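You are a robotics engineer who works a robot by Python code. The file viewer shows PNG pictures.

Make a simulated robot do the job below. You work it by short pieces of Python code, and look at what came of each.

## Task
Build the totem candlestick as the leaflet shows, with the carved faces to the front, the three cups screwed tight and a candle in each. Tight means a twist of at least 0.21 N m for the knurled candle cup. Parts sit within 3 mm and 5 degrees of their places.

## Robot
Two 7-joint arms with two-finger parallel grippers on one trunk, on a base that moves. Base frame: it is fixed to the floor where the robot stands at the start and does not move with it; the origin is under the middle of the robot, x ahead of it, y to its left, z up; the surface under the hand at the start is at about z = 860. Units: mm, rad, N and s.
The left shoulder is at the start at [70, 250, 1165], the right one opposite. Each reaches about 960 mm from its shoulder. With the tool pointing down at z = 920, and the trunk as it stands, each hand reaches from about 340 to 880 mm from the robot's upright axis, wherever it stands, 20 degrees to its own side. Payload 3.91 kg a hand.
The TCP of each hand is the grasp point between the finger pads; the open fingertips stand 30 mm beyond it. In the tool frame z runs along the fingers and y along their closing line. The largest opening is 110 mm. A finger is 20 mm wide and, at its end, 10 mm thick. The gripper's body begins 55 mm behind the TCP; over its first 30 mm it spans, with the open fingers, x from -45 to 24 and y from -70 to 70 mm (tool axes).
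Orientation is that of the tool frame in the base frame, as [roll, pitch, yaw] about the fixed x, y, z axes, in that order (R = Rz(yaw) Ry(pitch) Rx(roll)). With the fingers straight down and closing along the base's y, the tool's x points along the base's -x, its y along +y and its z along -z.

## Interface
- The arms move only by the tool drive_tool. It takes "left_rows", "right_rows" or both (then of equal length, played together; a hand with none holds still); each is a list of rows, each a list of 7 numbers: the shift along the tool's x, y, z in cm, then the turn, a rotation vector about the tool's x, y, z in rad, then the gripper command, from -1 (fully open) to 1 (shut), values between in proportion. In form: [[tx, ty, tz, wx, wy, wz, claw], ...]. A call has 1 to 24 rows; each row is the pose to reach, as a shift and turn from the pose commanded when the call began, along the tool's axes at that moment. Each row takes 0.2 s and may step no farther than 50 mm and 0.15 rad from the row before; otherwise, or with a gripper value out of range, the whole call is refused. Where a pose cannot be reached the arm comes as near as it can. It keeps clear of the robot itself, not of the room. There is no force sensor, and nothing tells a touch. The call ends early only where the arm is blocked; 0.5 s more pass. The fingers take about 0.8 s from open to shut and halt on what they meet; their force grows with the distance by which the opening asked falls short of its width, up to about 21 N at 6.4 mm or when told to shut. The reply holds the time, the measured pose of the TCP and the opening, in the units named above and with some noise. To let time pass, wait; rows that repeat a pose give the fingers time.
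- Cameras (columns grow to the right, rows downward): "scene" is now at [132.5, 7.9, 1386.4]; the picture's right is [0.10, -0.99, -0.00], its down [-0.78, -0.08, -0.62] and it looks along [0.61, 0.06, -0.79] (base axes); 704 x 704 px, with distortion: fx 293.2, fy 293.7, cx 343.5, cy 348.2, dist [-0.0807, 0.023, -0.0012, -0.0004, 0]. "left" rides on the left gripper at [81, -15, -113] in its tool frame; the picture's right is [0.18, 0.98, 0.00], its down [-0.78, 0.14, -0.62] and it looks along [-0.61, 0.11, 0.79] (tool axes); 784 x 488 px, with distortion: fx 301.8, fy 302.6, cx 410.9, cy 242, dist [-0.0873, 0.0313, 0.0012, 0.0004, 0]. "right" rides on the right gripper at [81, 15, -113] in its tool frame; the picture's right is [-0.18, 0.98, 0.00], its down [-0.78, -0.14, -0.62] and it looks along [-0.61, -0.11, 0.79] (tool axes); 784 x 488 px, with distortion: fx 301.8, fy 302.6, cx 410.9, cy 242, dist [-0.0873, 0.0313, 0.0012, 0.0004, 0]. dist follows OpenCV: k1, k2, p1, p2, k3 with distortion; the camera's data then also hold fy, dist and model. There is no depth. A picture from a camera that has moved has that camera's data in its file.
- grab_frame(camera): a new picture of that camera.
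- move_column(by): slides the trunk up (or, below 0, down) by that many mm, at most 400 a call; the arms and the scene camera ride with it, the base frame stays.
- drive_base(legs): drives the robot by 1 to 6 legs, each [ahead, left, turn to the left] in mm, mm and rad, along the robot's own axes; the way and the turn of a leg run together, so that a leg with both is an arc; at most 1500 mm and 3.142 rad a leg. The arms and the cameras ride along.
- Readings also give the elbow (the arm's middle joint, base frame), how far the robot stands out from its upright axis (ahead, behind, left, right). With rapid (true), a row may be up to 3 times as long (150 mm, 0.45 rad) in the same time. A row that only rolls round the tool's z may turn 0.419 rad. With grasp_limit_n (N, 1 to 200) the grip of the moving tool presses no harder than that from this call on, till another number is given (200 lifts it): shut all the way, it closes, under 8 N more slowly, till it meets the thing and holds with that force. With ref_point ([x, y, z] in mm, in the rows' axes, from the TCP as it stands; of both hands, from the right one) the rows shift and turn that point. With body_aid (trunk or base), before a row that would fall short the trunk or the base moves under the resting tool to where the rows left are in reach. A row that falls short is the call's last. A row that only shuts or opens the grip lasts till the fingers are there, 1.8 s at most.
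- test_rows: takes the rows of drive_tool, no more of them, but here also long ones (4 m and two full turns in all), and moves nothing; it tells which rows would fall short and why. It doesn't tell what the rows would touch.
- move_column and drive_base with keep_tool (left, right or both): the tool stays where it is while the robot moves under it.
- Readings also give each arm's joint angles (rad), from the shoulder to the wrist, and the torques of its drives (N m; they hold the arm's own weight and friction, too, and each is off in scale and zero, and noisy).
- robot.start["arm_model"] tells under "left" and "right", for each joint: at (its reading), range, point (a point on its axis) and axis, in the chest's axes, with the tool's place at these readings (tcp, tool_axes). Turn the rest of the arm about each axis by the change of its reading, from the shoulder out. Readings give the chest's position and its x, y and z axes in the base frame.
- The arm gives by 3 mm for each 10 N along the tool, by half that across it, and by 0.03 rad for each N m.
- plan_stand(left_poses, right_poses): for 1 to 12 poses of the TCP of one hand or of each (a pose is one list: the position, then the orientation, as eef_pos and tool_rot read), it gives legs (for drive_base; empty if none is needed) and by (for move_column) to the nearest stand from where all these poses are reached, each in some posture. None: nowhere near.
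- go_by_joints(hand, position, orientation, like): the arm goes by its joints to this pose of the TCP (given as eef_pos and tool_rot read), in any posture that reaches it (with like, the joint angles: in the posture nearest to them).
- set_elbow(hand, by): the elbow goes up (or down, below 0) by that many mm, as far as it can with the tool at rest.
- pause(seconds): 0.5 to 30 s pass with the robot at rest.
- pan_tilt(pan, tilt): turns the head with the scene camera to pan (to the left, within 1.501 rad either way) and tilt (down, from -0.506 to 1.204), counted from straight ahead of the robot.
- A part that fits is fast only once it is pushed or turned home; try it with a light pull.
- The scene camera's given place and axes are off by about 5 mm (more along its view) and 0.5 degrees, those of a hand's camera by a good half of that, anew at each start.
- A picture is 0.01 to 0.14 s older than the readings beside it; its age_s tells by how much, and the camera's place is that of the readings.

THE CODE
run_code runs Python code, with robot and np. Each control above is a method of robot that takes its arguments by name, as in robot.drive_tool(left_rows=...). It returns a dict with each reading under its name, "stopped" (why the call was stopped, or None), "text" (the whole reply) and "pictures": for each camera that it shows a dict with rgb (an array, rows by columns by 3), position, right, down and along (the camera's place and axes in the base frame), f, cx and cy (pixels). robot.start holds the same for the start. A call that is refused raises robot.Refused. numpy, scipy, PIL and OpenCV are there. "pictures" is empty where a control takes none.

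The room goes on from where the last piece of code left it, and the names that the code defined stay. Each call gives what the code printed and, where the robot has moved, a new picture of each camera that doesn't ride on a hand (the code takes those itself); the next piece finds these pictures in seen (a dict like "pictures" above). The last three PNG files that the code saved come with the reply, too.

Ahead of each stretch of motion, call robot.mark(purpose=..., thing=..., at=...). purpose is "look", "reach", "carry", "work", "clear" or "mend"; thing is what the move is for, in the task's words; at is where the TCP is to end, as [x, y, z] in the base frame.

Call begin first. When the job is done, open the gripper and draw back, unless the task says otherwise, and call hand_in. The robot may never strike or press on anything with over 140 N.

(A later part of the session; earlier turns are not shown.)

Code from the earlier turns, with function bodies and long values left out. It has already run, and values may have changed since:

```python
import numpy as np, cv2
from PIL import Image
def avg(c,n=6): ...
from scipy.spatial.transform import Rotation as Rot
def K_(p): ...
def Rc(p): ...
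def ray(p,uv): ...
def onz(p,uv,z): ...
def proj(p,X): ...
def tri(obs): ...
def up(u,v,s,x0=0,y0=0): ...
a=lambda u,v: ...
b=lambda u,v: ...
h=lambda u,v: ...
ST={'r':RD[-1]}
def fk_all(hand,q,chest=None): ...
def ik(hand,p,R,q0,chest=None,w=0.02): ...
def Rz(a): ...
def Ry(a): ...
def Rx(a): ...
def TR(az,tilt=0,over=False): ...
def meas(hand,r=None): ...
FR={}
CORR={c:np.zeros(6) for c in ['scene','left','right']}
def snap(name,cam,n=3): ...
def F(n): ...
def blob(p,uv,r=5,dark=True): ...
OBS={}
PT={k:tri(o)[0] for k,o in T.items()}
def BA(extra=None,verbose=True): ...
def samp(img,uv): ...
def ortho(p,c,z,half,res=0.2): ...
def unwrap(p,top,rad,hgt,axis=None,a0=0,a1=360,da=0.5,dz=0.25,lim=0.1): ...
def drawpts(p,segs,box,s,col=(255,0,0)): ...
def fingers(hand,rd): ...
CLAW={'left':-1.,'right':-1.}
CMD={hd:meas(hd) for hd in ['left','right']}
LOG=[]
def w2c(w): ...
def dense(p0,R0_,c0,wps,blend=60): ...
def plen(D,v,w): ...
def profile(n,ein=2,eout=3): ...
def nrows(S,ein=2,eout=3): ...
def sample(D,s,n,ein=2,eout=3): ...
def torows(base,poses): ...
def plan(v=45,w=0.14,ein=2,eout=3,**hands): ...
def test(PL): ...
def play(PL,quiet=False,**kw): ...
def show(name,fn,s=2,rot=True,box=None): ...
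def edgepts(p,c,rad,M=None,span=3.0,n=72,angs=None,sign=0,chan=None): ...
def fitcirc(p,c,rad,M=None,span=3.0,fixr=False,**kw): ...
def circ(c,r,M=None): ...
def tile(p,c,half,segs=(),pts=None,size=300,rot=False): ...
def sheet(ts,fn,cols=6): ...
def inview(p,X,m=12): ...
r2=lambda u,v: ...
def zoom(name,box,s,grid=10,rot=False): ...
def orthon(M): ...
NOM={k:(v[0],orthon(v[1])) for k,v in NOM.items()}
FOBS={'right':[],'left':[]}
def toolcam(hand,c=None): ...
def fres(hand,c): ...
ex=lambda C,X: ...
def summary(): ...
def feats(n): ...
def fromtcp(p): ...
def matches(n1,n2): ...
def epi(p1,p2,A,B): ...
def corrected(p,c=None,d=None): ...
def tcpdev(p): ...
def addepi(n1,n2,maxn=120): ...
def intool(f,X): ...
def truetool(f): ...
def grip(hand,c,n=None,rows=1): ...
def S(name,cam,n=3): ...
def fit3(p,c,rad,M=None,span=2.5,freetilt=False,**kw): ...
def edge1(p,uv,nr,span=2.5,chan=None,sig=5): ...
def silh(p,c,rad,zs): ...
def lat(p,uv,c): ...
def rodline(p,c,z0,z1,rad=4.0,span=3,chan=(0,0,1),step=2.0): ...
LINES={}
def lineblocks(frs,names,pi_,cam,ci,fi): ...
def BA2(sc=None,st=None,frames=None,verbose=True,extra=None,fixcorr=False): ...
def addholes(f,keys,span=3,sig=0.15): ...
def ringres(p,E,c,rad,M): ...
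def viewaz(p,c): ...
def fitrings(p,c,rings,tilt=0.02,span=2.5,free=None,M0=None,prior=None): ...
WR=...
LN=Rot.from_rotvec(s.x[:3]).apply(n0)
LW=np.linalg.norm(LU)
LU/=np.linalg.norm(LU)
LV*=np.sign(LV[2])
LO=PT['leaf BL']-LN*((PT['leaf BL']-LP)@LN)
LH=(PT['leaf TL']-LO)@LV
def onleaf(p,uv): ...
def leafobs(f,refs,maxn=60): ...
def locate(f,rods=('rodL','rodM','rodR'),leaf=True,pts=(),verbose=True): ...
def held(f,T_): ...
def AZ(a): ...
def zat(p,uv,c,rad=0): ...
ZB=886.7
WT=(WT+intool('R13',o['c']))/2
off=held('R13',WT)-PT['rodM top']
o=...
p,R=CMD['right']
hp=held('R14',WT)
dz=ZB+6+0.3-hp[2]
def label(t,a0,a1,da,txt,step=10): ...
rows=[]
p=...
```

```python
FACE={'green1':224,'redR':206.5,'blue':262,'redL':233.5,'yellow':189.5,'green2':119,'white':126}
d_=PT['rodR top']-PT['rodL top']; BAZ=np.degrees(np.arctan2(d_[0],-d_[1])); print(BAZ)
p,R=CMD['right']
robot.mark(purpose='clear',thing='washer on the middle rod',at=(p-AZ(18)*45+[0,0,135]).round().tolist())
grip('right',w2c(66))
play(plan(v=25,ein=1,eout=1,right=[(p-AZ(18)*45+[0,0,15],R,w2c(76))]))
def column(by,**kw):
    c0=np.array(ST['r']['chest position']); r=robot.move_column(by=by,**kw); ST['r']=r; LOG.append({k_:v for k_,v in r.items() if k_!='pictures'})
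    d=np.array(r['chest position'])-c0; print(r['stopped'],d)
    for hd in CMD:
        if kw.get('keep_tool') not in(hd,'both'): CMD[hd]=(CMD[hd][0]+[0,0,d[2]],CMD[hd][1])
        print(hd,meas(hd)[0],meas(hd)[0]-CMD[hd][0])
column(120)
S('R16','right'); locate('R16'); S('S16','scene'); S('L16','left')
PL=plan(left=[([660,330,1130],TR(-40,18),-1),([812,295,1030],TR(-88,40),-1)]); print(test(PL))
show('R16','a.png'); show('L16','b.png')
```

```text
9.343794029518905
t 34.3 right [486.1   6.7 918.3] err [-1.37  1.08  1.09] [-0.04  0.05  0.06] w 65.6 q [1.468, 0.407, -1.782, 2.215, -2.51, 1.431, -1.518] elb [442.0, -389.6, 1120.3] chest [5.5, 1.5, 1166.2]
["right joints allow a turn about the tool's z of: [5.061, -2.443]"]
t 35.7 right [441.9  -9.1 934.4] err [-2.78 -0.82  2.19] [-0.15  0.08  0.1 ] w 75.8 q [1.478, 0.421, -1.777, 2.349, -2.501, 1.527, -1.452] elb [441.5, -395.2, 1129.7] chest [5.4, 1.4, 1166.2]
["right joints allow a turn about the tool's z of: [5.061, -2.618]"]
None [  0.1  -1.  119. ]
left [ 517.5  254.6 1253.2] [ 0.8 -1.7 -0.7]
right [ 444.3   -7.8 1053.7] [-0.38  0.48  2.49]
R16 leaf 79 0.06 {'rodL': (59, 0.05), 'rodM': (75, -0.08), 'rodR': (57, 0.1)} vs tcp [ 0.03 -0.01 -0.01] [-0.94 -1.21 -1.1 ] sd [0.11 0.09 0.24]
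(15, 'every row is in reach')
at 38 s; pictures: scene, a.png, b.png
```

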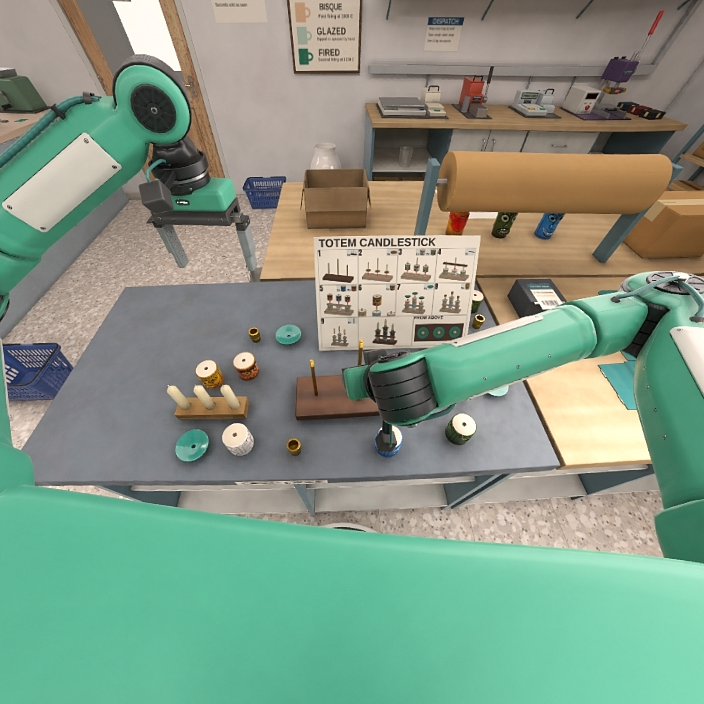

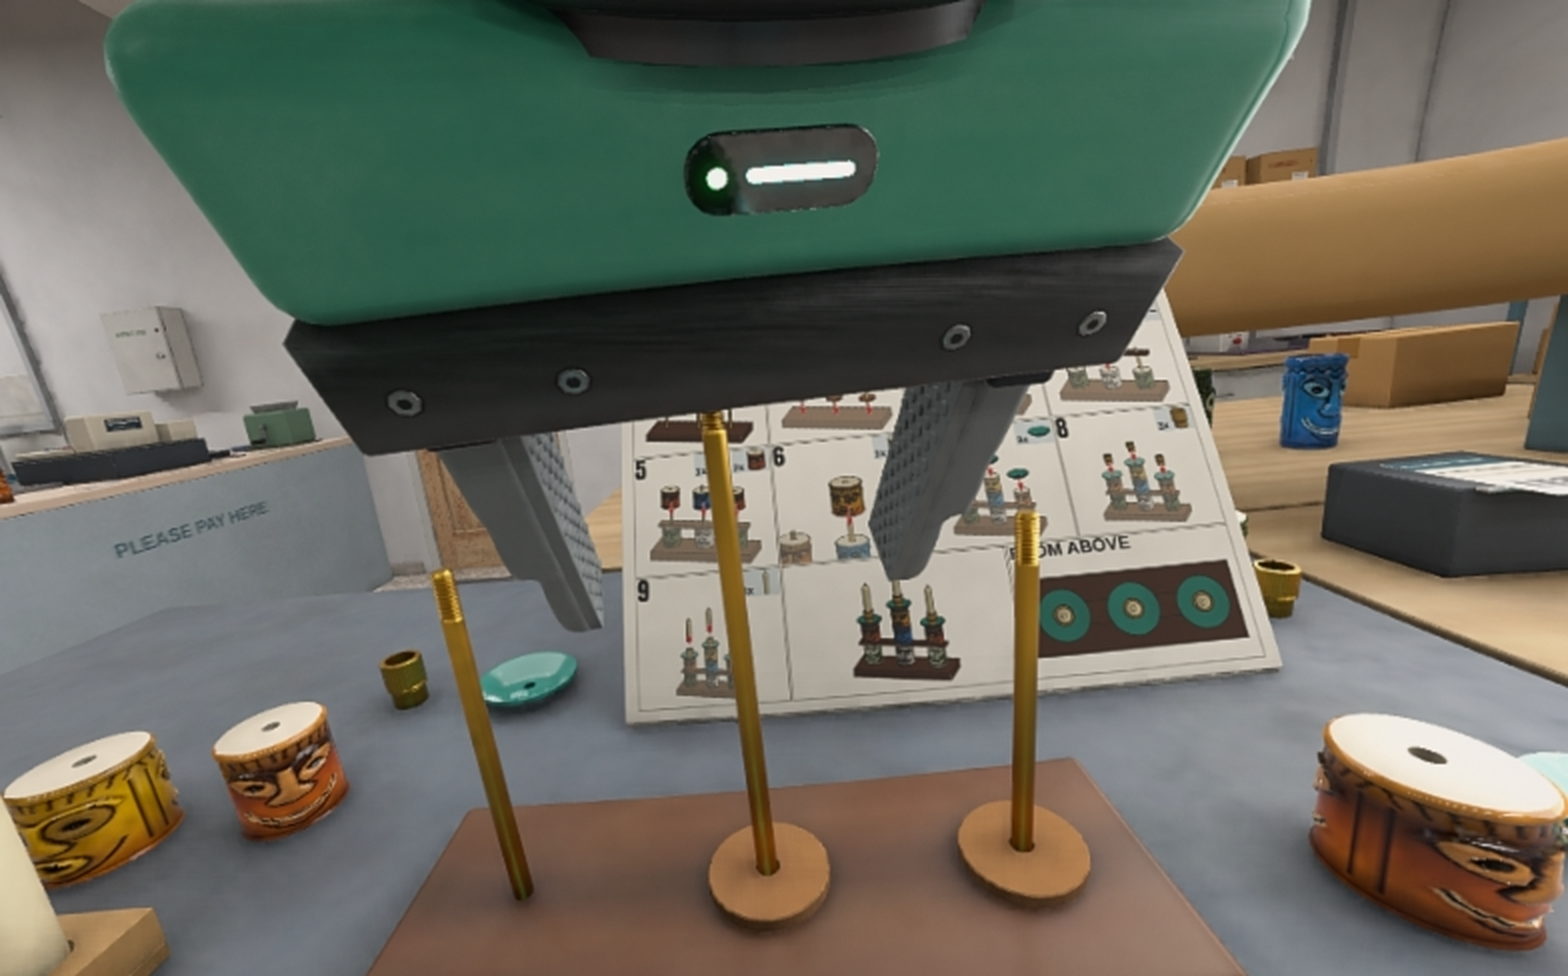

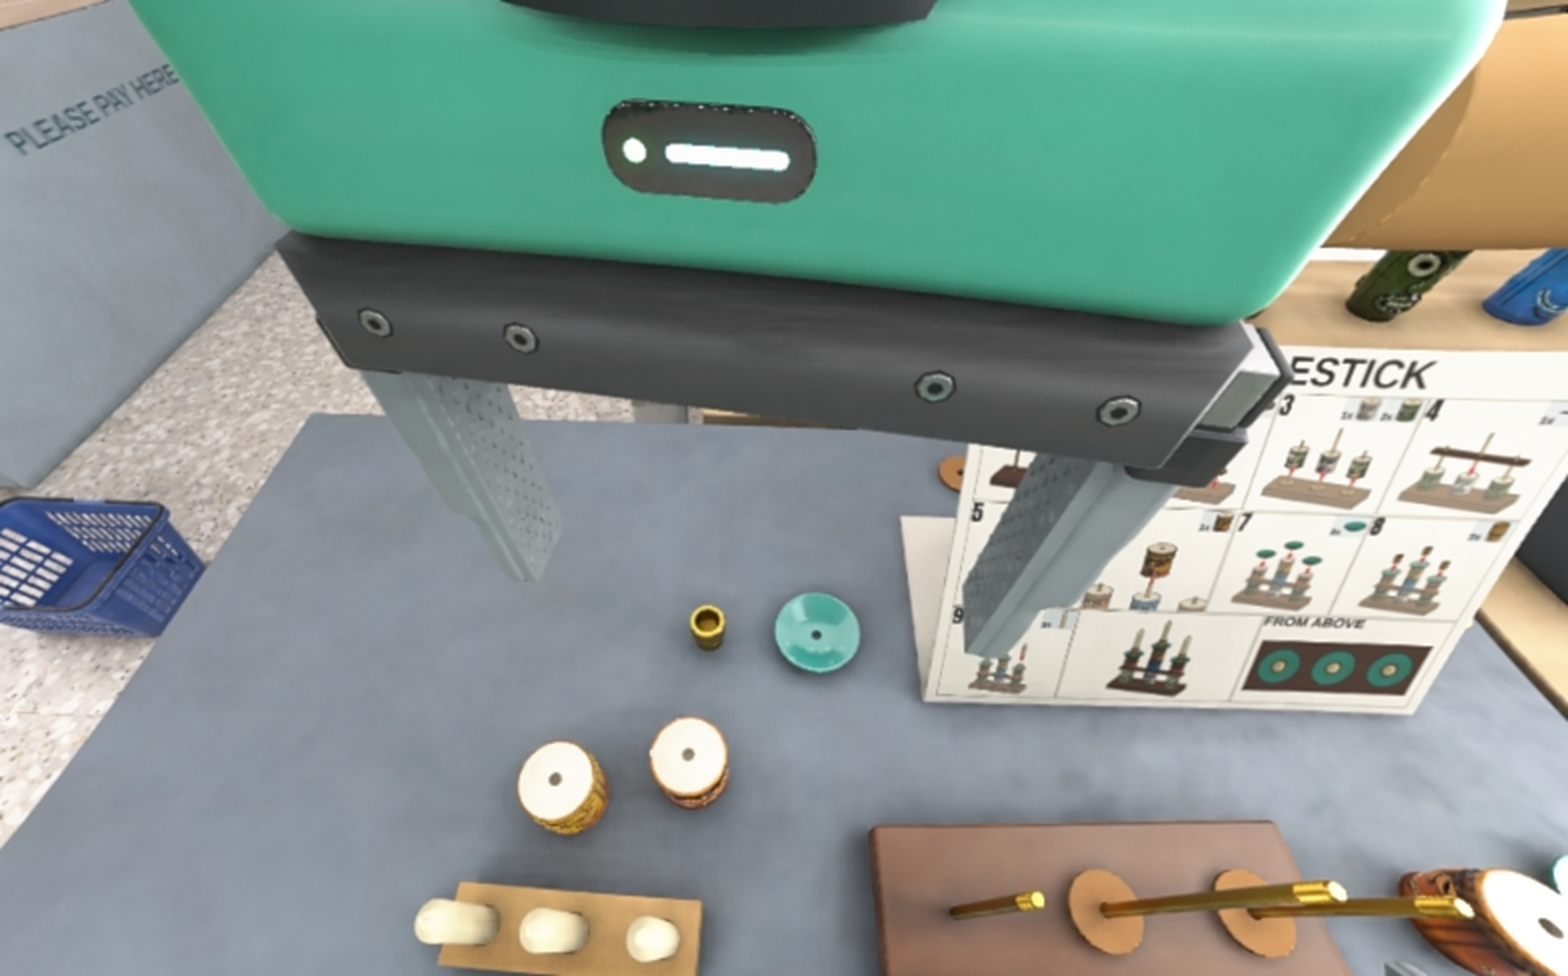

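```python
addholes('L16',['redL top','yellow top','dishL1 hole','cupL1 top','redR top']); addholes('R16',['redL top','yellow top','dishL1 hole','redR top','cupL1 top'])
addholes('S16',['redL top','yellow top','dishL1 hole','green1 top','white top','dishL2 hole','cupM top','cupL1 top'])
addholes('R12',['redL top','yellow top','dishL1 hole','cupL1 top','cupR top'])
OBS[('R11','washer1')]=(proj(F('R11'),o['c']) if False else fitcirc(F('R11'),PT['washer1']+[0,0.8,1.6],4.5,n=36,chan=(.5,.4,.1))['uv'],0.12)
locate('L16',pts=[(PT[k],OBS[('L16',k)][0],0.3) for k in PT if ('L16',k) in OBS])
for f in ['R9','R11','R12','R15','R16','L16']:
    for k,o_ in FR[f]['lines'].items(): LINES[(f,k)]=o_
for pr in [('R16','R12'),('R16','R6'),('R12','R6'),('R16','L16'),('R12','L16'),('S16','L16'),('S16','R16'),('R16','R1'),('R12','R2'),('R15','R9'),('L16','L6'),('R9','R6'),('R11','R9'),('R16','R15')]: print(pr,addepi(*pr,maxn=60),end=' ')
for k in ['base farL','base farR','base nearL','base nearR']:
    for kk in [kk for kk in OBS if kk[1]==k]: OBS.pop(kk)
for k in ['rodL base','rodM base','rodR base']:
    for kk in [kk for kk in OBS if kk[1]==k]: OBS.pop(kk)
print(); BA2()
p=F('L16'); print('washer3',onz(p,r2(960,471),865.3),'plate',onz(p,r2(901,516),862))
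print('bar',onz(F('R2'),[(449.8,214.8),(449.5,208.2),(473,208.9)],870),onz(F('R2'),[(449.5,202.6),(476,198.8)],859.5),'plate',onz(F('R2'),(463.3,190.7),862))
for z in (0,100,200,300): print(z,onz(F('S0'),[(350,519),(316,524),(382,533)],z).round())
print(onz(F('S0'),[(310,509),(165,506),(455,503)],0))
Image.fromarray(zoom('L16',(280,230,330,275),16,10,True)).save('a.png')
```

```text
L16 redL top [-0.86 -0.11] 4.24 | L16 yellow top [-0.85 -0.04] 4.29 | L16 dishL1 hole [-0.75 -0.12] 4.12 | L16 cupL1 top [-0.84 -0.29] 10.24 | L16 redR top [-1.29 -0.73] 4.13 | 
R16 redL top [0.21 0.05] 4.42 | R16 yellow top [ 0.67 -0.12] 4.5 | R16 dishL1 hole [ 0.04 -0.12] 4.39 | R16 redR top [0.49 0.04] 4.46 | R16 cupL1 top [0.16 0.15] 10.54 | 
S16 redL top [-0.09 -0.12] 3.94 | S16 yellow top [ 0.   -0.03] 4.28 | S16 dishL1 hole [-0.3  -0.54] 3.77 | S16 green1 top [-0.01 -0.02] 4.01 | S16 white top [-1.05 -0.67] 4.3 | S16 dishL2 hole [-1.09 -0.06] 4.2 | S16 cupM top [-1.14 -0.63] 10.44 | S16 cupL1 top [-0.14 -0.1 ] 9.62 | 
R12 redL top [0.21 0.06] 4.39 | R12 yellow top [ 0.86 -0.19] 4.5 | R12 dishL1 hole [0.01 0.08] 4.34 | R12 cupL1 top [0.13 0.01] 10.59 | R12 cupR top [ 0.02 -0.13] 10.24 | 
L16 leaf 92 0.07 {'rodL': (59, -0.09), 'rodM': (60, 0.13), 'rodR': (30, 0.18)} vs tcp [ 0.04 -0.03  0.08] [-0.45  0.83 -0.05] sd [0.25 0.3  0.3 ]
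('R16', 'R12') 60 ('R16', 'R6') 60 ('R12', 'R6') 60 ('R16', 'L16') 1 ('R12', 'L16') 29 ('S16', 'L16') 60 ('S16', 'R16') 60 ('R16', 'R1') 60 ('R12', 'R2') 59 ('R15', 'R9') 36 ('L16', 'L6') 60 ('R9', 'R6') 60 ('R11', 'R9') 29 ('R16', 'R15') 60 
cost 1276.8
scene [0.13 0.09 0.12] [ 1.68 -6.28 -0.84]
left [-0.34 -0.01 -0.05] [1.48 0.34 5.89]
right [ 0.07  0.1  -0.17] [-0.91 -0.87 -0.38]
{'washer1': [443.8, -335.5, 864.7], 'washer2': [676.9, -351.3, 864.6], 'redR top': [539.3, -241.8, 913.4], 'rodR top': [513.2, -89.2, 1026.9], 'rodM top': [496.9, 9.3, 1081.4], 'rodL top': [480.6, 107.8, 1026.8], 'dishL1 hole': [676.2, 221.3, 863.9], 'yellow top': [510.0, 390.5, 913.8]}
rod pitch 99.83180549732569
L0 vs cam [-0.02  0.08 -0.04] [0.31 0.65 1.66]  vs tcp [-0.04 -0.01 -0.01] [ 0.38 -1.23 -0.77]
L16 vs cam [0.06 0.07 0.09] [ 1.27 -0.29  2.83]  vs tcp [ 0.01 -0.02 -0.01] [-0.08  0.53  0.03]
L6 vs cam [ 0.02  0.03 -0.01] [-0.02  0.26  1.61]  vs tcp [ 0.01 -0.    0.01] [ 0.05 -0.12  0.88]
R0 vs cam [ 0.05 -0.06 -0.01] [ 1.81  1.4  -0.08]  vs tcp [-0.02 -0.04 -0.01] [-0.21  1.41  0.85]
R1 vs cam [-0.01 -0.03 -0.05] [ 1.06  1.94 -0.22]  vs tcp [ 0.04 -0.01  0.01] [0.83 0.34 0.49]
R11 vs cam [ 0.07  0.07 -0.09] [-1.16  1.66 -0.86]  vs tcp [0.01 0.03 0.03] [-0.91  0.06 -0.55]
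R12 vs cam [ 0.08  0.1  -0.06] [-0.09  1.2  -0.17]  vs tcp [-0.08 -0.05 -0.05] [-0.48  0.71 -0.14]
R15 vs cam [0.04 0.05 0.  ] [0.07 0.03 0.35]  vs tcp [-0.04 -0.01 -0.  ] [-0.06 -0.6   0.11]
R16 vs cam [-0.05  0.04 -0.05] [-0.52  1.3   0.39]  vs tcp [ 0.03 -0.01 -0.02] [-0.46 -1.   -0.92]
R2 vs cam [0.04 0.   0.01] [ 0.2   0.17 -1.36]  vs tcp [ 0.02 -0.02 -0.04] [ 0.55  0.49 -0.22]
R3 vs cam [-0.1  -0.06 -0.04] [ 1.08  2.45 -0.71]  vs tcp [-0.01  0.    0.04] [-0.05  0.58  0.44]
R4 vs cam [ 0.03  0.04 -0.08] [-0.28  1.36  0.93]  vs tcp [-0.    0.01  0.03] [-0.42 -0.59 -0.14]
R6 vs cam [-0.    0.03  0.  ] [ 0.62  0.52 -0.58]  vs tcp [-0.05  0.08  0.03] [ 0.62 -1.66 -0.28]
R9 vs cam [ 0.08 -0.06  0.03] [-1.55  1.33  0.4 ]  vs tcp [-0.01  0.01  0.03] [-0.15 -0.45 -0.31]
washer3 [891.62  87.33 865.3 ] plate [822.17 149.28 862.  ]
bar [[ 951.75 -272.17  870.  ]
 [ 919.71 -277.93  870.  ]
 [ 932.76 -240.31  870.  ]] [[ 925.71 -275.45  859.5 ]
 [ 919.27 -237.42  859.5 ]] plate [ 877.02 -265.52  862.  ]
0 [[ 319.   -2.    0.]
 [ 286.  138.    0.]
 [ 279. -139.    0.]]
100 [[ 306.   -2.  100.]
 [ 275.  128.  100.]
 [ 269. -128.  100.]]
200 [[ 293.   -1.  200.]
 [ 265.  119.  200.]
 [ 258. -118.  200.]]
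300 [[ 280.   -1.  300.]
 [ 254.  109.  300.]
 [ 248. -107.  300.]]
[[ 340.99  171.84    0.  ]
 [ 276.04  808.      0.  ]
 [ 419.86 -454.58    0.  ]]
at 38 s; pictures: a.png
```

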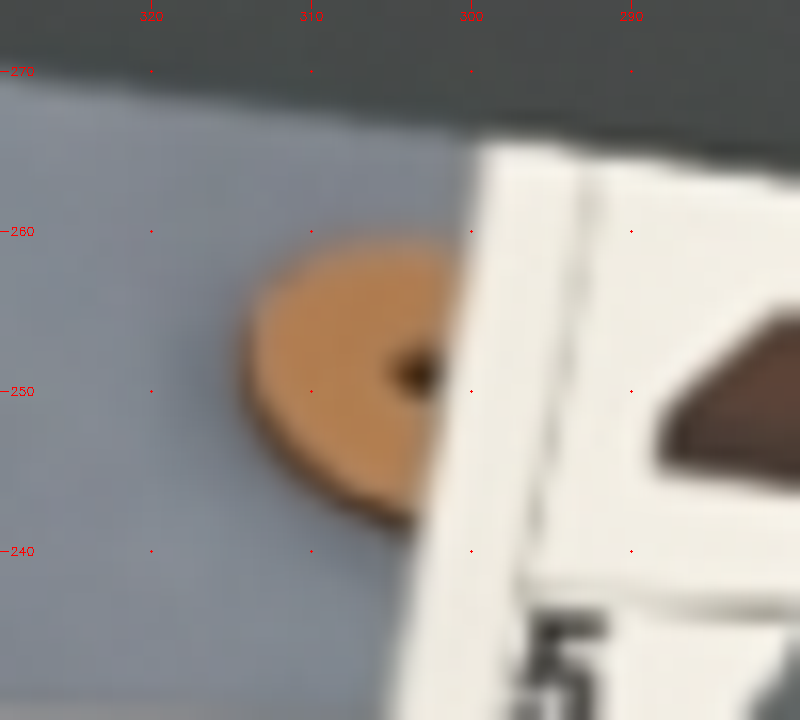

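```python
ZT=859.0
PT['washer3']=np.array([891.3,87.3,865.0])
def boxpts(x,y,z,st=8):
    g=[np.linspace(a_,b_,max(2,int(np.ceil((b_-a_)/st))+1)) for a_,b_ in(x,y,z)]; P=np.array(np.meshgrid(*g,indexing='ij')).reshape(3,-1).T
    on=np.zeros(len(P),bool)
    for i,(a_,b_) in enumerate((x,y,z)): on|=(P[:,i]==a_)|(P[:,i]==b_)
    return P[on]
_HP={}
def handpts(hand,w):
    key=(hand,round(w))
    if key not in _HP:
        h_=w/2; c=NOM[hand]; A=np.linspace(0,2*np.pi,24,endpoint=False)
        d={'finger':np.vstack([boxpts((-10,10),sorted((s*h_,s*(h_+10))),(10,30),5) for s in(1,-1)]+[boxpts((-11,11),sorted((s*h_,s*(h_+17))),(-55,10),6) for s in(1,-1)]+[boxpts((-20,20),sorted((s*(h_-5),s*(h_+25))),(-70,-48),8) for s in(1,-1)]),
           'body':np.vstack([boxpts((-45,24),(-70,70),(-85,-55),6),boxpts((-45,28),(-70,70),(-110,-85),8)]),
           'wrist':np.vstack([np.c_[45*np.cos(A),45*np.sin(A),np.full(24,z)] for z in np.arange(-110,-195,-12.)]),
           'cam':np.vstack([boxpts((-19,19),(-19,19),(-38,2),8)@c[1].T+c[0],boxpts((35,90),sorted((c[0][1]-10,c[0][1]+10)),(-150,-128),8)])}
        _HP[key]=d
    return _HP[key]
OBJ={}  # name: (xy, radius, z0, z1)
def setobjs():
    for k in ['redL','redR','yellow','green1','green2','blue','white']: OBJ[k]=(PT[k+' top'][:2].copy(),28.5,ZT,913.5)
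    for k in ['cupL1','cupM','cupR']: OBJ[k]=(PT[k+' top'][:2].copy(),15,ZT,896)
    for k in ['dishL1','dishL2','dishR']: OBJ[k]=(PT[k+' hole'][:2].copy(),38,ZT,876)
    for k in ['rodL','rodM','rodR']: OBJ[k]=(PT[k+' top'][:2].copy(),4,ZB,PT[k+' top'][2])
    c3,c2=PT['candle3 tip'][:2],PT['candle2 tip'][:2]
    for k,c in zip(['candle1','candle2','candle3'],[2*c2-c3,c2,c3]): OBJ[k]=(c.copy(),11,ZT,980)
setobjs()
def dbox(P,o,A,lo,hi):
    q=(P-o)@A; e=np.maximum(np.array(lo)-q,q-np.array(hi)); return np.linalg.norm(np.maximum(e,0),axis=1)+np.minimum(e.max(1),0)
LF=np.cross([0,0,1],LU); LF*=np.sign(LF[0])
def BOXES():
    c2=OBJ.get('candle2',(PT['candle2 tip'][:2],))[0]
    return {'leaflet':(LO,np.c_[LU,LV,LN],(0,0,-4),(LW,LH,0)),'plate':(np.r_[LO[:2],ZT],np.c_[LU,LF,[0,0,1]],(0,0,-5),(LW,192,3)),
            'gusset':(np.r_[LO[:2],ZT],np.c_[LU,LF,[0,0,1]],(90,70,0),(LW-90,190,150)),
            'base':(np.r_[PT['rodM top'][:2],ZT],Rz(BAZ),(-55,-150,-5),(55,150,ZB-ZT)),'rack':(np.r_[PT['candle2 tip'][:2],ZT],Rz(7.5),(-25,-88,-5),(25,88,30)),
            'printer':(np.array([925,-560,ZT]),Rz(7.5),(-85,-75,0),(85,75,85)),'table':(np.array([299,0,ZT]),Rz(7.6),(0,-2000,-40),(1500,780,0))}
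def dist(P,skip=()):
    out={}
    for k,(c,r,z0,z1) in OBJ.items():
        if k in skip: continue
        e=np.c_[np.linalg.norm(P[:,:2]-c,axis=1)-r,np.maximum(z0-P[:,2],P[:,2]-z1)]; out[k]=np.linalg.norm(np.maximum(e,0),axis=1)+np.minimum(e.max(1),0)
    for k,b_ in BOXES().items():
        if k not in skip: out[k]=dbox(P,*b_)
    return out
def check(hand,poses,skip=(),lim=25,wmin=0,load=None,chest=None,q=None,sub=2,start=None):
    q=ST['r'][hand+'_joint angles'] if q is None else q; res={}; prev=start or (*CMD[hand],CLAW[hand]); emax=0; qs=[]
    for i,(p,R,c) in enumerate(poses):
        q,e1,e2=ik(hand,p,R,q,chest); emax=max(emax,e1); qs.append(q); J=fk_all(hand,q,chest)[2]
        parts=[('fore',np.linspace(J[3],J[5],20),np.linspace(50,45,20)),('upper',np.linspace(J[1],J[3],12),58)]
        for t in np.linspace(0,1,sub+1)[1:]:
            pp=prev[0]+(p-prev[0])*t; RR=prev[1]@Rot.from_rotvec(Rot.from_matrix(prev[1].T@R).as_rotvec()*t).as_matrix(); w=max(wmin,55*(1-(prev[2]+(c-prev[2])*t)))
            parts+=[(k,P@RR.T+pp,0) for k,P in handpts(hand,w).items()]
            if load is not None: parts.append(('load',load@RR.T+pp,0))
        prev=(p,R,c)
        for nm_,P,r in parts:
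            for k,d in dist(P,skip).items():
                m=(d-r).min()
                if m<res.get((nm_,k),(1e9,))[0]: res[(nm_,k)]=(m,i)
    print(hand,'ik err',round(emax,1),'q',qs[-1],'elbow',J[3].round(),'|',', '.join(f'{a_}-{b_} {m:.0f}@{i}' for (a_,b_),(m,i) in sorted(res.items(),key=lambda x:x[1]) if m<lim))
    return qs
def wgrasp(tilt):
    t=np.radians(tilt); return np.array([10,0,30.])+4.6*np.array([-np.sin(t),0,-np.cos(t)])
for az,tilt in [(-45,44),(-38,44),(-52,44),(-42,48)]:
    Rw=TR(az,tilt); pw=PT['washer3']-Rw@wgrasp(tilt)
    PL=plan(left=[([680,310,1100],TR(az*0.7,tilt*0.7),w2c(85)),(pw+[-25,150,70],Rw,w2c(66),70),(pw+[0,15,30],Rw,None,20),(pw,Rw)])
    print(az,tilt,pw,test(PL)); check('left',PL['left'],lim=45)
```

```text
-45 44 [881.65  96.95 888.93] (17, 'every row is in reach')
left ik err 0.0 q [ 1.14  0.07 -1.03  0.35  1.53 -0.72 -0.86] elbow [ 439.  260. 1126.] | body-gusset -7@16, finger-table 1@16, finger-gusset 8@16, fore-leaflet 13@16, finger-plate 17@16, wrist-leaflet 27@15, cam-table 34@16, cam-dishL1 36@16, cam-plate 42@16
-38 44 [880.55  95.7  888.93] (17, 'every row is in reach')
left ik err 0.0 q [ 1.11  0.12 -1.12  0.51  1.39 -0.64 -0.54] elbow [ 433.  281. 1116.] | body-gusset -9@16, finger-gusset -0@16, finger-table 1@16, fore-leaflet 3@16, wrist-leaflet 12@15, finger-plate 19@16, cam-table 34@16, cam-dishL1 34@16, cam-plate 36@16, wrist-gusset 43@16, body-leaflet 43@12
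-52 44 [882.9   98.05 888.93] (18, 'left hand would fall short: row 17, 18 (row 17: joint 4 at its end (1 is at the shoulder); short by 5.0 mm and 0.0 rad; the last pose is in reach with the trunk moved by -50.0 mm; with body_aid the robot looks for a place from which the rows are in reach)')
left ik err 3.9 q [ 1.2  -0.02 -0.95  0.1   1.66 -0.81 -1.19] elbow [ 448.  225. 1151.] | body-gusset -2@17, finger-table 1@17, finger-gusset 12@17, finger-plate 16@17, fore-leaflet 18@17, cam-table 34@17, cam-dishL1 41@17, wrist-leaflet 43@16
-42 48 [879.7   97.74 887.91] (17, 'every row is in reach')
left ik err 0.0 q [ 1.09  0.13 -1.05  0.5   1.5  -0.63 -0.75] elbow [ 429.  286. 1108.] | body-gusset -8@16, finger-table 1@16, finger-gusset 8@16, finger-plate 17@16, fore-leaflet 18@16, cam-table 23@16, wrist-leaflet 25@16, cam-dishL1 25@16, cam-plate 31@16, body-leaflet 42@13, body-plate 45@16
at 38 s; pictures: scene
```

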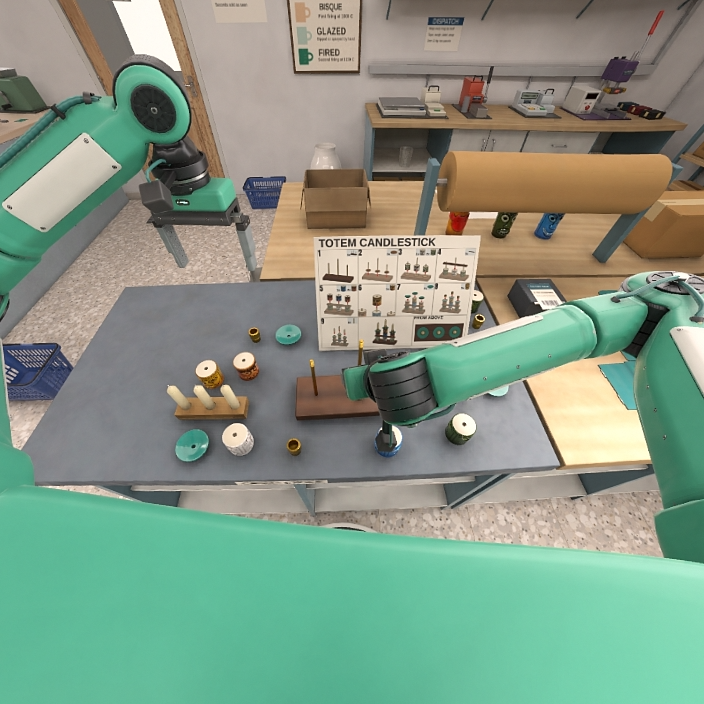

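```python
def drive(legs,**kw):
    b0=np.array(ST['r']['robot x, y, heading']); c0=np.array(ST['r']['chest position']); r=robot.drive_base(legs=legs,**kw); ST['r']=r; LOG.append({k_:v for k_,v in r.items() if k_!='pictures'})
    b1=np.array(r['robot x, y, heading']); C1=np.array(r['chest axes']); print(r['stopped'],b0.tolist(),b1.tolist(),r['chest position'],np.degrees(np.arctan2(C1[0][1],C1[0][0])),r['stands out'])
    D=Rz(np.degrees(b1[2]-b0[2]))
    for hd in CMD:
        if kw.get('keep_tool') not in(hd,'both'): CMD[hd]=(D@(CMD[hd][0]-np.r_[b0[:2],0])+np.r_[b1[:2],0],D@CMD[hd][1])
        p,R=meas(hd); print(hd,p,p-CMD[hd][0],np.degrees(Rot.from_matrix(R@CMD[hd][1].T).as_rotvec()))
    return r
Rw=TR(-56,42); pw=PT['washer3']-Rw@wgrasp(42)
robot.mark(purpose='reach',thing='washer (behind the leaflet)',at=pw.round().tolist())
r=drive([[0,0,-0.27]])
S('R17','right'); locate('R17'); S('L17','left'); locate('L17'); S('S17','scene'); locate('S17')
for az,tilt in [(-50,42),(-56,42),(-62,42)]:
    Rw=TR(az,tilt); pw=PT['washer3']-Rw@wgrasp(tilt)
    PL=plan(left=[([700,280,1130],TR(az*0.7-5,tilt*0.7),w2c(85)),(pw+[-20,140,75],Rw,w2c(66),70),(pw+[0,15,30],Rw,None,20),(pw,Rw)])
    print(az,tilt,pw,test(PL)); check('left',PL['left'],lim=45)
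show('L17','a.png')
```

```text
None [1.9, -2.6, 0.001] [-1.0, -0.8, -0.27] [5.5, 2.0, 1284.9] -15.46767979852752 [571.0, 290.0, 628.0, 468.0]
left [ 565.8  109.2 1253.5] [ 1.48 -1.64 -0.4 ] [-0.21 -0.06  0.06]
right [ 424.1 -126.  1054. ] [ 0.01 -1.19  2.79] [-0.17  0.17  0.18]
R17 leaf 77 0.06 {'rodL': (49, -0.02), 'rodM': (83, -0.03), 'rodR': (44, 0.0)} vs tcp [ 0.01 -0.01 -0.01] [ 1.31  0.83 -0.32] sd [0.12 0.12 0.25]
L17 leaf 49 0.08 {'rodM': (79, 0.01), 'rodR': (56, 0.09)} vs tcp [0.13 0.01 0.01] [ 0.1   0.26 -0.22] sd [0.22 0.34 0.23]
S17 leaf 47 0.04 {'rodL': (55, -0.09), 'rodM': (77, -0.07), 'rodR': (24, -0.09)} vs tcp [0.01 0.01 0.  ] [-0.06  0.33 -0.02] sd [0.23 0.22 0.23]
-50 42 [883.17  96.98 889.39] (17, 'every row is in reach')
left ik err 0.0 q [ 1.02  0.6  -1.13  0.88  1.54 -0.71 -0.59] elbow [ 475.  349. 1113.] | body-gusset -5@16, finger-table 1@16, finger-gusset 11@16, finger-plate 17@16, fore-leaflet 29@16, wrist-leaflet 36@15, cam-table 39@16, cam-dishL1 44@16
-56 42 [884.23  97.78 889.39] (17, 'every row is in reach')
left ik err 0.0 q [ 1.02  0.57 -1.09  0.81  1.64 -0.78 -0.8 ] elbow [ 478.  339. 1113.] | body-gusset 0@16, finger-table 1@16, finger-gusset 13@16, finger-plate 16@16, fore-leaflet 39@16, cam-table 39@16
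-62 42 [885.36  98.46 889.39] (17, 'every row is in reach')
left ik err 0.0 q [ 1.04  0.54 -1.06  0.71  1.72 -0.87 -0.99] elbow [ 483.  326. 1114.] | finger-table 1@16, body-gusset 8@16, finger-gusset 14@16, finger-plate 15@16, cam-table 39@16
at 39 s; pictures: scene, a.png
```

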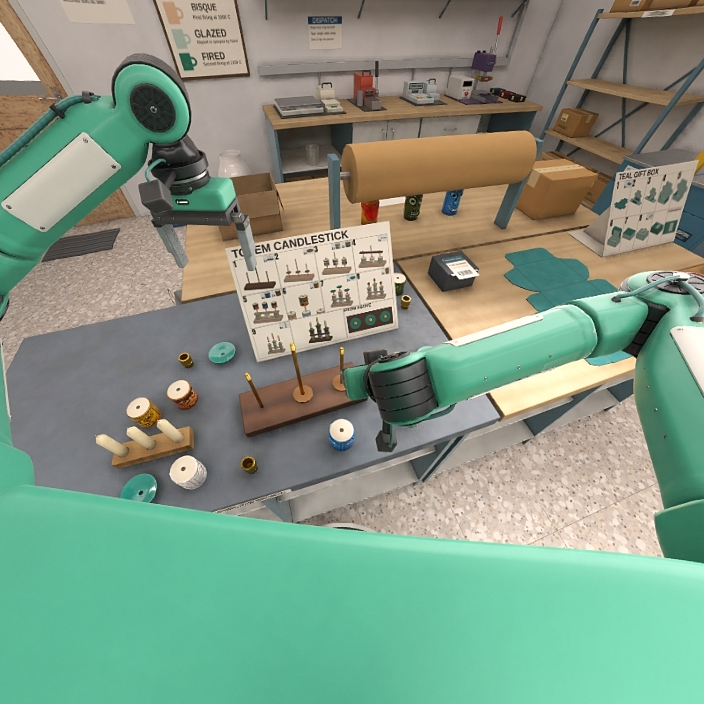

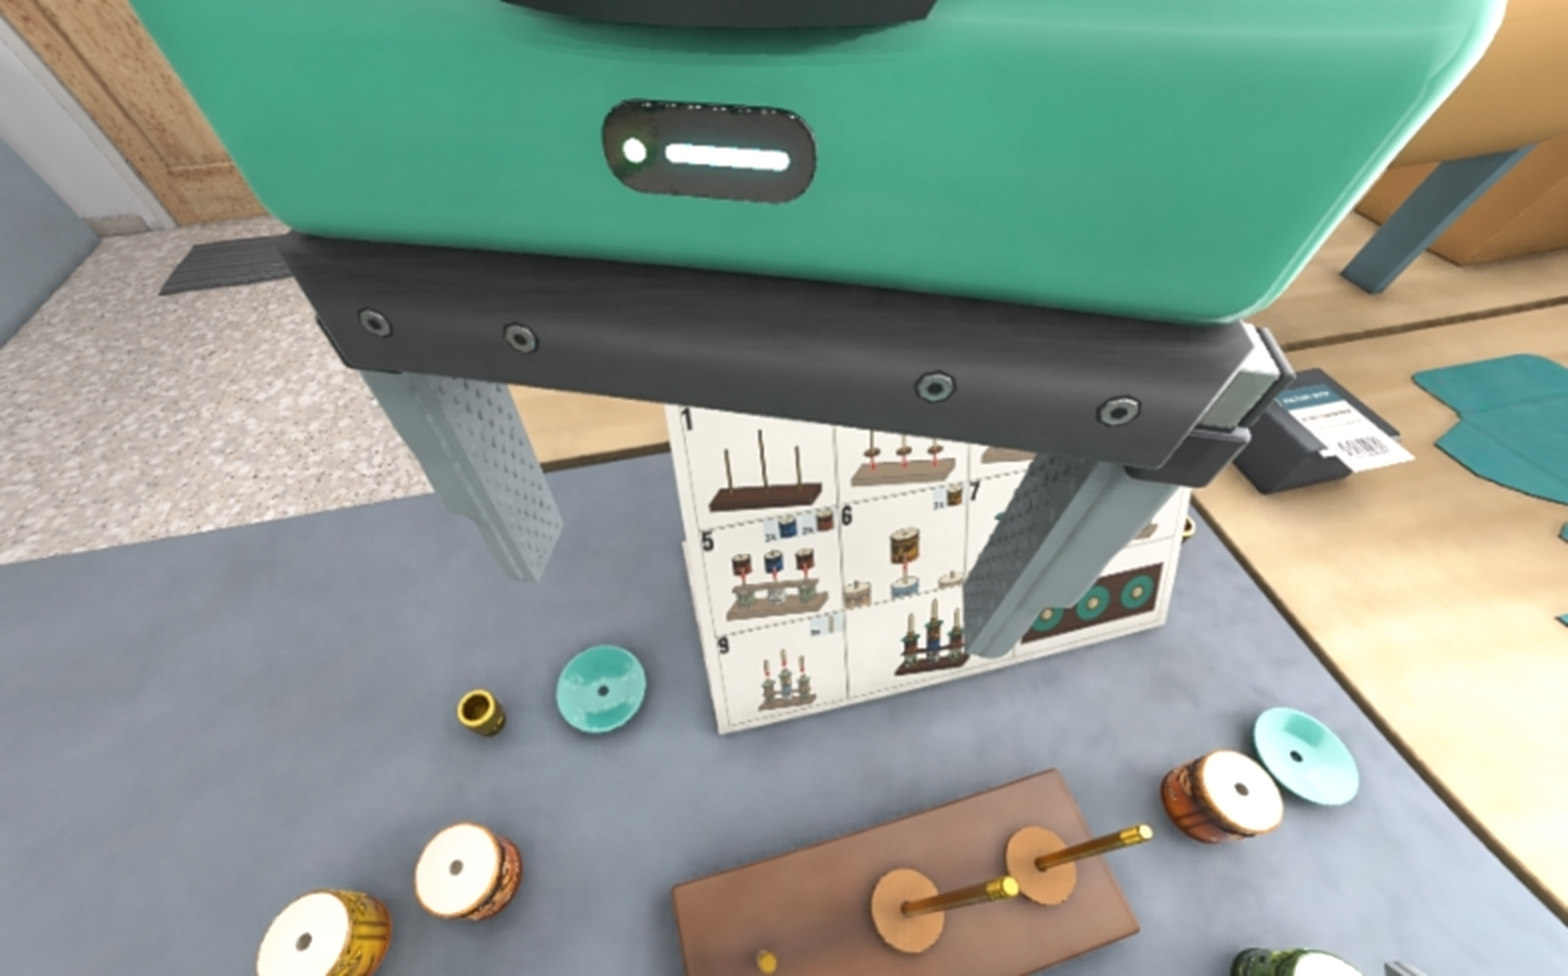

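```python
az,tilt=-60,41
Rw=TR(az,tilt); pw=PT['washer3']-Rw@wgrasp(tilt)
PL=plan(eout=2,left=[([690,270,1140],TR(-45,27),w2c(88)),(pw+[-20,140,80],Rw,w2c(66))])
print(test(PL)); check('left',PL['left'],lim=60); play(PL)
S('L18','left'); show('L18','a.png')
```

```text
(13, 'every row is in reach')
left ik err 0.0 q [ 1.03  0.85 -1.01  0.97  1.76 -0.99 -0.93] elbow [ 446.  439. 1151.] | 
t 42.8 left [866.8 234.7 973.1] err [ 1.57 -3.11  3.5 ] [-0.1   0.02  0.15] w 65.7 q [1.103, 0.887, -1.152, 0.998, 1.857, -0.946, -0.923] elb [449.7, 447.4, 1168.7] chest [6.5, 0.5, 1279.6]
["left joints allow a turn about the tool's z of: [2.094, -4.014]"]
at 43 s; pictures: scene, a.png
```

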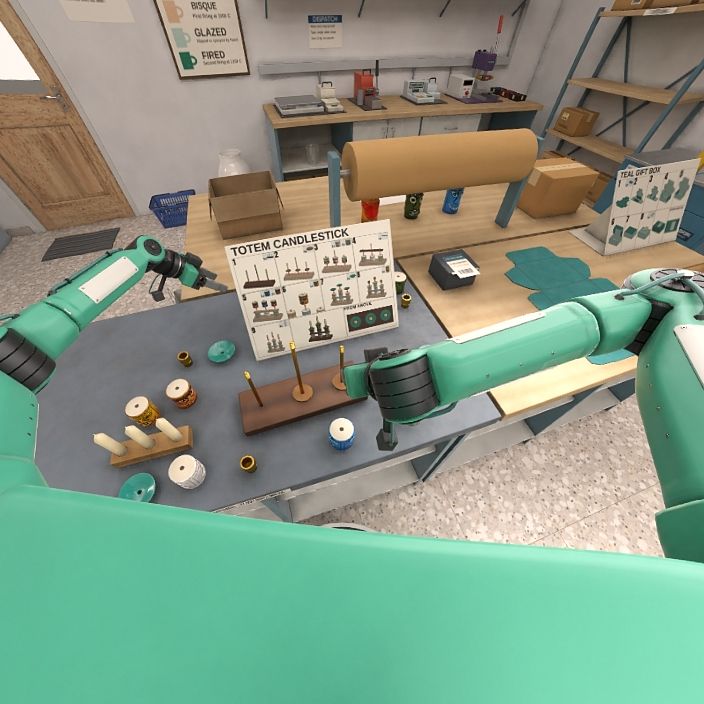

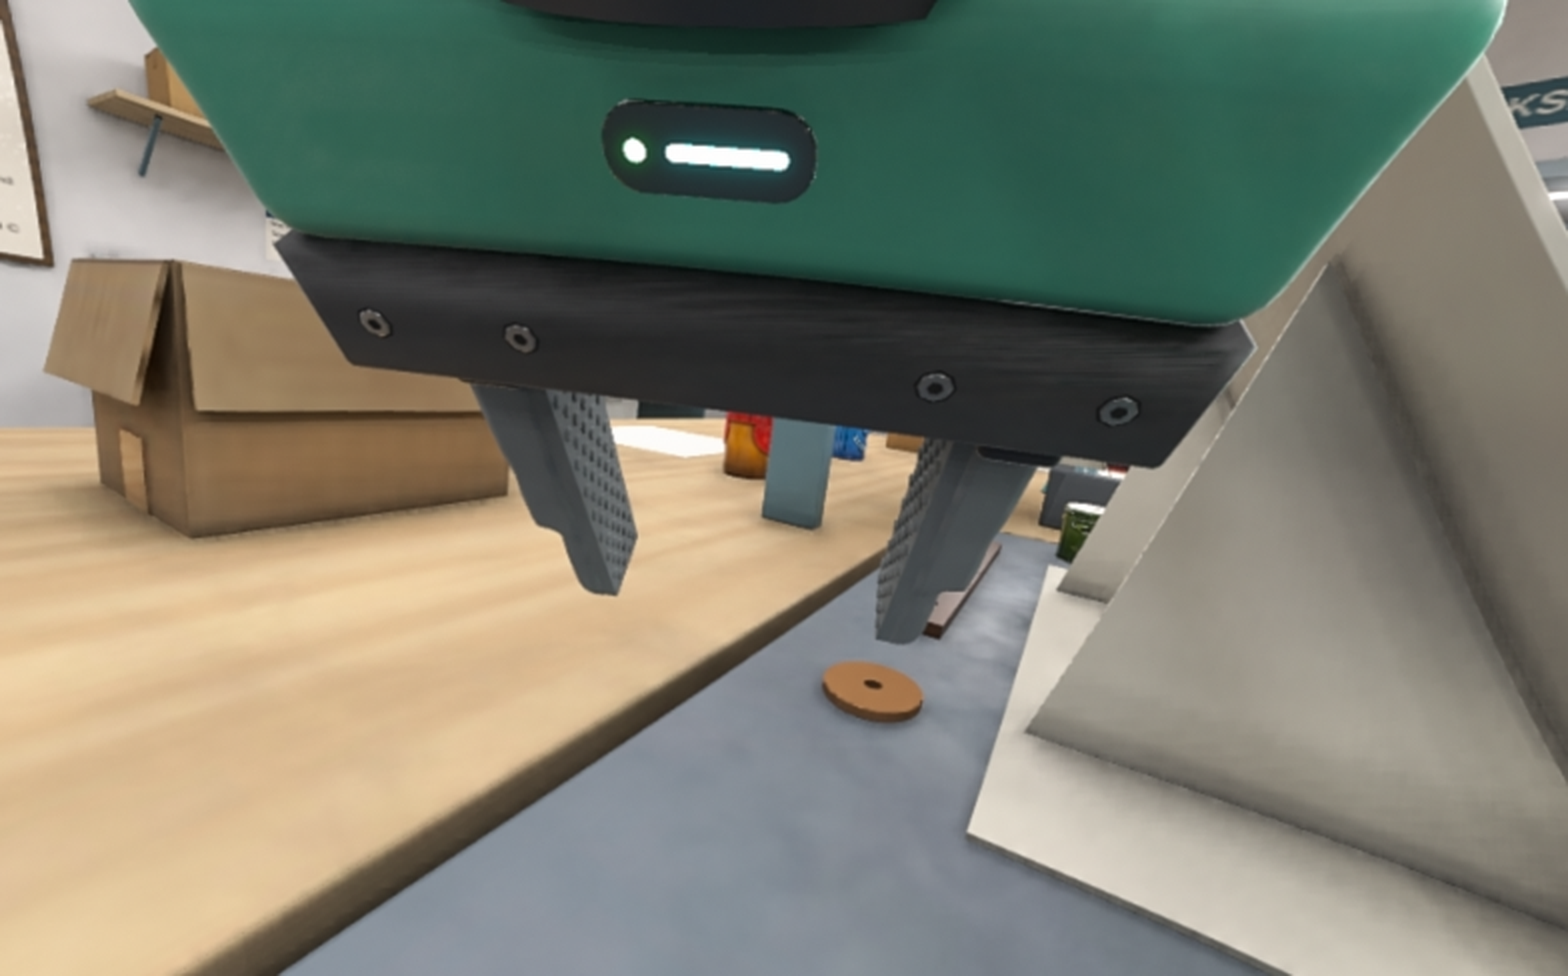

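```python
p=F('L18')
G0=onz(p,r2(1027,731),862.5); G1=onz(p,r2(1058,589),862.5); print('gusset feet',G0,(G0-LO)@LU,(G0-LO)@LF,G1,(G1-LO)@LU,'plate',onz(p,[r2(967,832),r2(1048,565)],862.5))
d=ray(p,r2(1335,258))[0]; GA=p['position']+d*((G0-p['position'])@LU)/(d@LU); print('apex',GA,(GA-LO)@LF)
o=fitrings(p,onz(p,r2(873,684),865),WR,tilt=0.002); print(o['c'],o['res'],intool('L18',o['c']))
print('washer tri',tri([(F('L16'),(303.4,251.1)),(p,proj(p,o['c']))]))
Image.fromarray(zoom('L18',(270,155,350,235),14,10,True)).save('a.png')
Image.fromarray(np.hstack([zoom('L18',(315,150,365,200),10),zoom('L18',(455,175,505,225),10)])).save('b.png')
```

```text
gusset feet [822.68  61.95 862.5 ] 89.21488662068963 181.27833914671834 [ 855.75 -196.07  862.5 ] 349.3337179123556 plate [[ 822.66  148.07  862.5 ]
 [ 878.36 -272.17  862.5 ]]
apex [ 762.31   53.59 1068.93] 120.33630099431133
[891.14  83.08 865.31] [(47, 0.0, 0.05), (54, 0.02, 0.14), (30, -0.22, 0.08)] [-37.41 -54.95 175.18]
washer tri (array([888.64,  88.21, 867.54]), [array([-0.1,  0.3]), array([-0.4, -0.7])])
at 43 s; pictures: a.png, b.png
```

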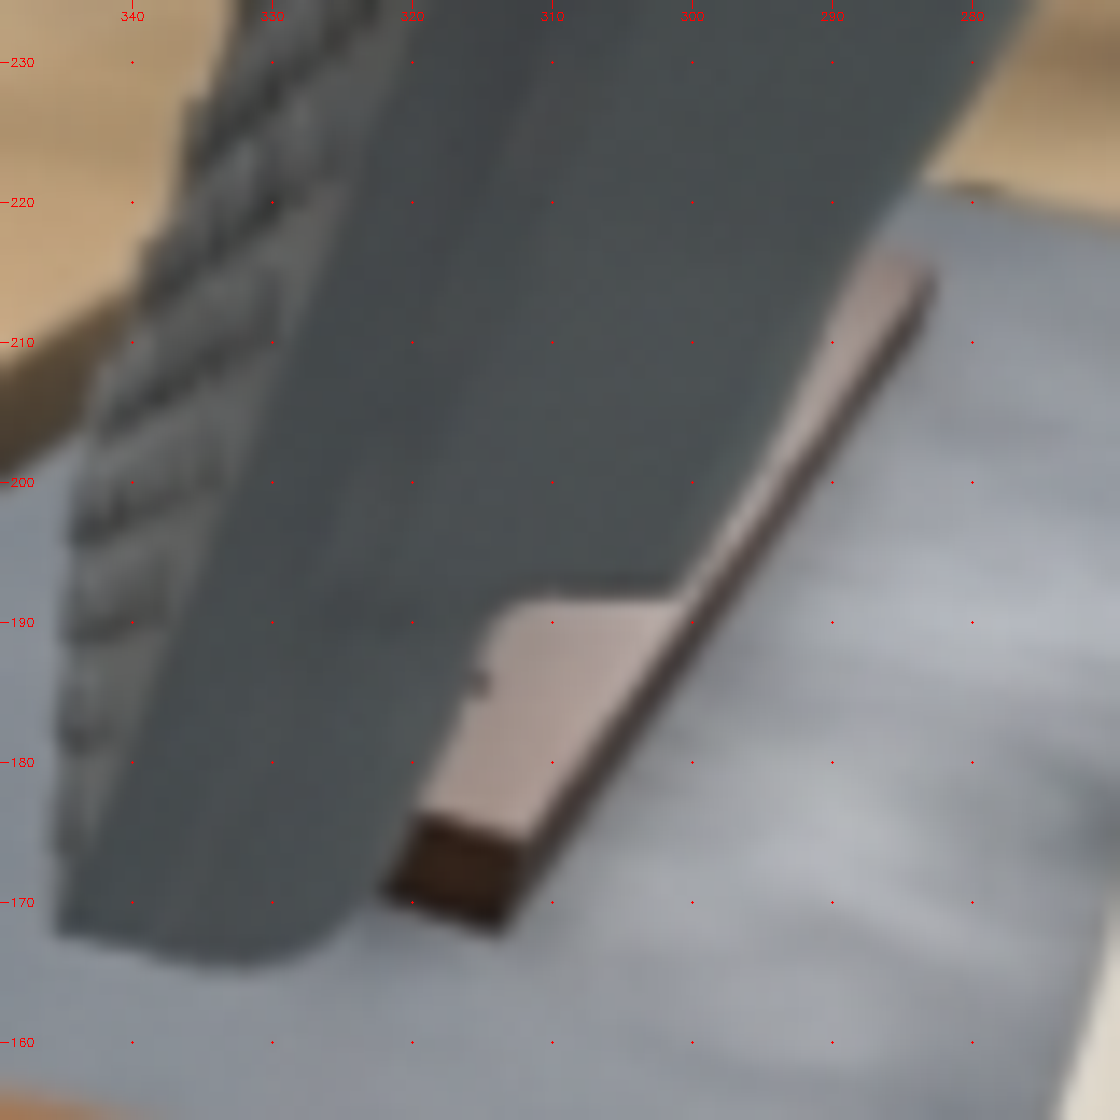

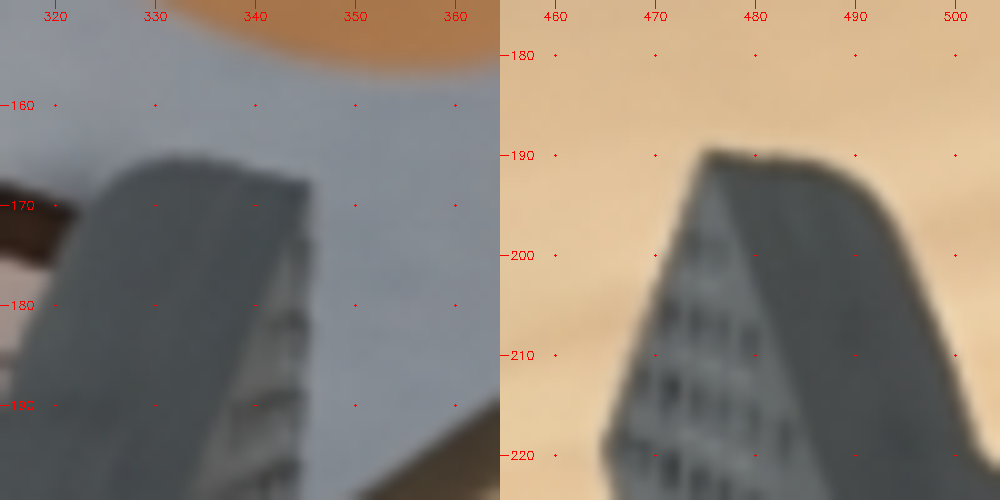

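```python
for X,uv,s in zip([(10,-32.85,30),(10,32.85,30),(-10,32.85,30)],[(345.7,167.7),(474.8,189.1),(464.4,219.3)],[0.3,0.3,0.7]): FOBS['left'].append((np.array(X),np.array(uv),s))
print(fres('left',CORR['left']).round(1))
_BX=BOXES
def BOXES():
    b_=_BX(); b_.pop('gusset'); return b_
_dist=dist
def dist(P,skip=()):
    out=_dist(P,skip); u=(P-LO)@LU; f=(P-LO)@LF; z=P[:,2]-862
    e2=((f-183)*207+z*61)/np.hypot(207,61); e3=(P-LO)@LN
    for k,(u0,u1) in {'gussetL':(68,92),'gussetR':(330,353)}.items():
        e=np.c_[np.maximum(u0-u,u-u1),np.maximum(e2,e3)]; out[k]=np.linalg.norm(np.maximum(e,0),axis=1)+np.minimum(e.max(1),0)
    return out
p=F('L18'); print('bar',onz(p,[(313.7,167.5),(322.5,170.7),(283.5,211)],ZT),onz(p,[(311.5,174.2),(319.7,176.5),(282.6,215)],870))
PT['washer3']=np.array([890.5,85,865.3])
p,R=CMD['left']; wt=intool('L18',PT['washer3']); pw=p+R@(wt-wgrasp(41)); print(pw)
PL=plan(v=30,left=[(pw+[0,25,40],R,None,30),(pw+[0,0,22],R)]); print(test(PL)); check('left',PL['left']+[(pw,R,CLAW['left'])],lim=40)
play(PL)
S('L19','left'); show('L19','a.png')
o=fitrings(F('L19'),PT['washer3'],WR,tilt=0.002,span=5); print(o['c'],o['res'],intool('L19',o['c']))
```

```text
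[ 0.7 -0.6  0.7  1.2 -0.4 -0.5 -0.7  0.2  3.4 -1.  -0.6 -1.4 -1.   1.3]
bar [[ 892.13  -14.35  859.  ]
 [ 903.76  -14.5   859.  ]
 [ 927.52 -286.31  859.  ]] [[ 889.86   -9.77  870.  ]
 [ 899.72   -8.09  870.  ]
 [ 924.88 -274.7   870.  ]]
[882.52  98.78 886.53]
(8, 'every row is in reach')
left ik err 0.0 q [ 1.08  0.58 -1.21  0.77  1.78 -0.8  -0.9 ] elbow [ 486.  338. 1123.] | finger-table -2@8, body-gussetL 11@8, finger-plate 12@8, finger-gussetL 17@8, cam-table 39@8, fore-leaflet 39@7
t 45.5 left [883.4  96.7 912. ] err [ 0.88 -2.08  3.47] [-0.15  0.09  0.07] w 65.7 q [1.105, 0.618, -1.21, 0.85, 1.752, -0.819, -0.829] elb [484.5, 348.9, 1131.6] chest [5.2, -0.4, 1279.0]
["left joints allow a turn about the tool's z of: [2.094, -3.84]"]
[889.79  85.56 865.75] [(47, -0.03, 0.06), (54, 0.13, 0.43), (30, 0.01, 0.23)] [20.58 -0.07 42.98]
at 46 s; pictures: scene, a.png
```

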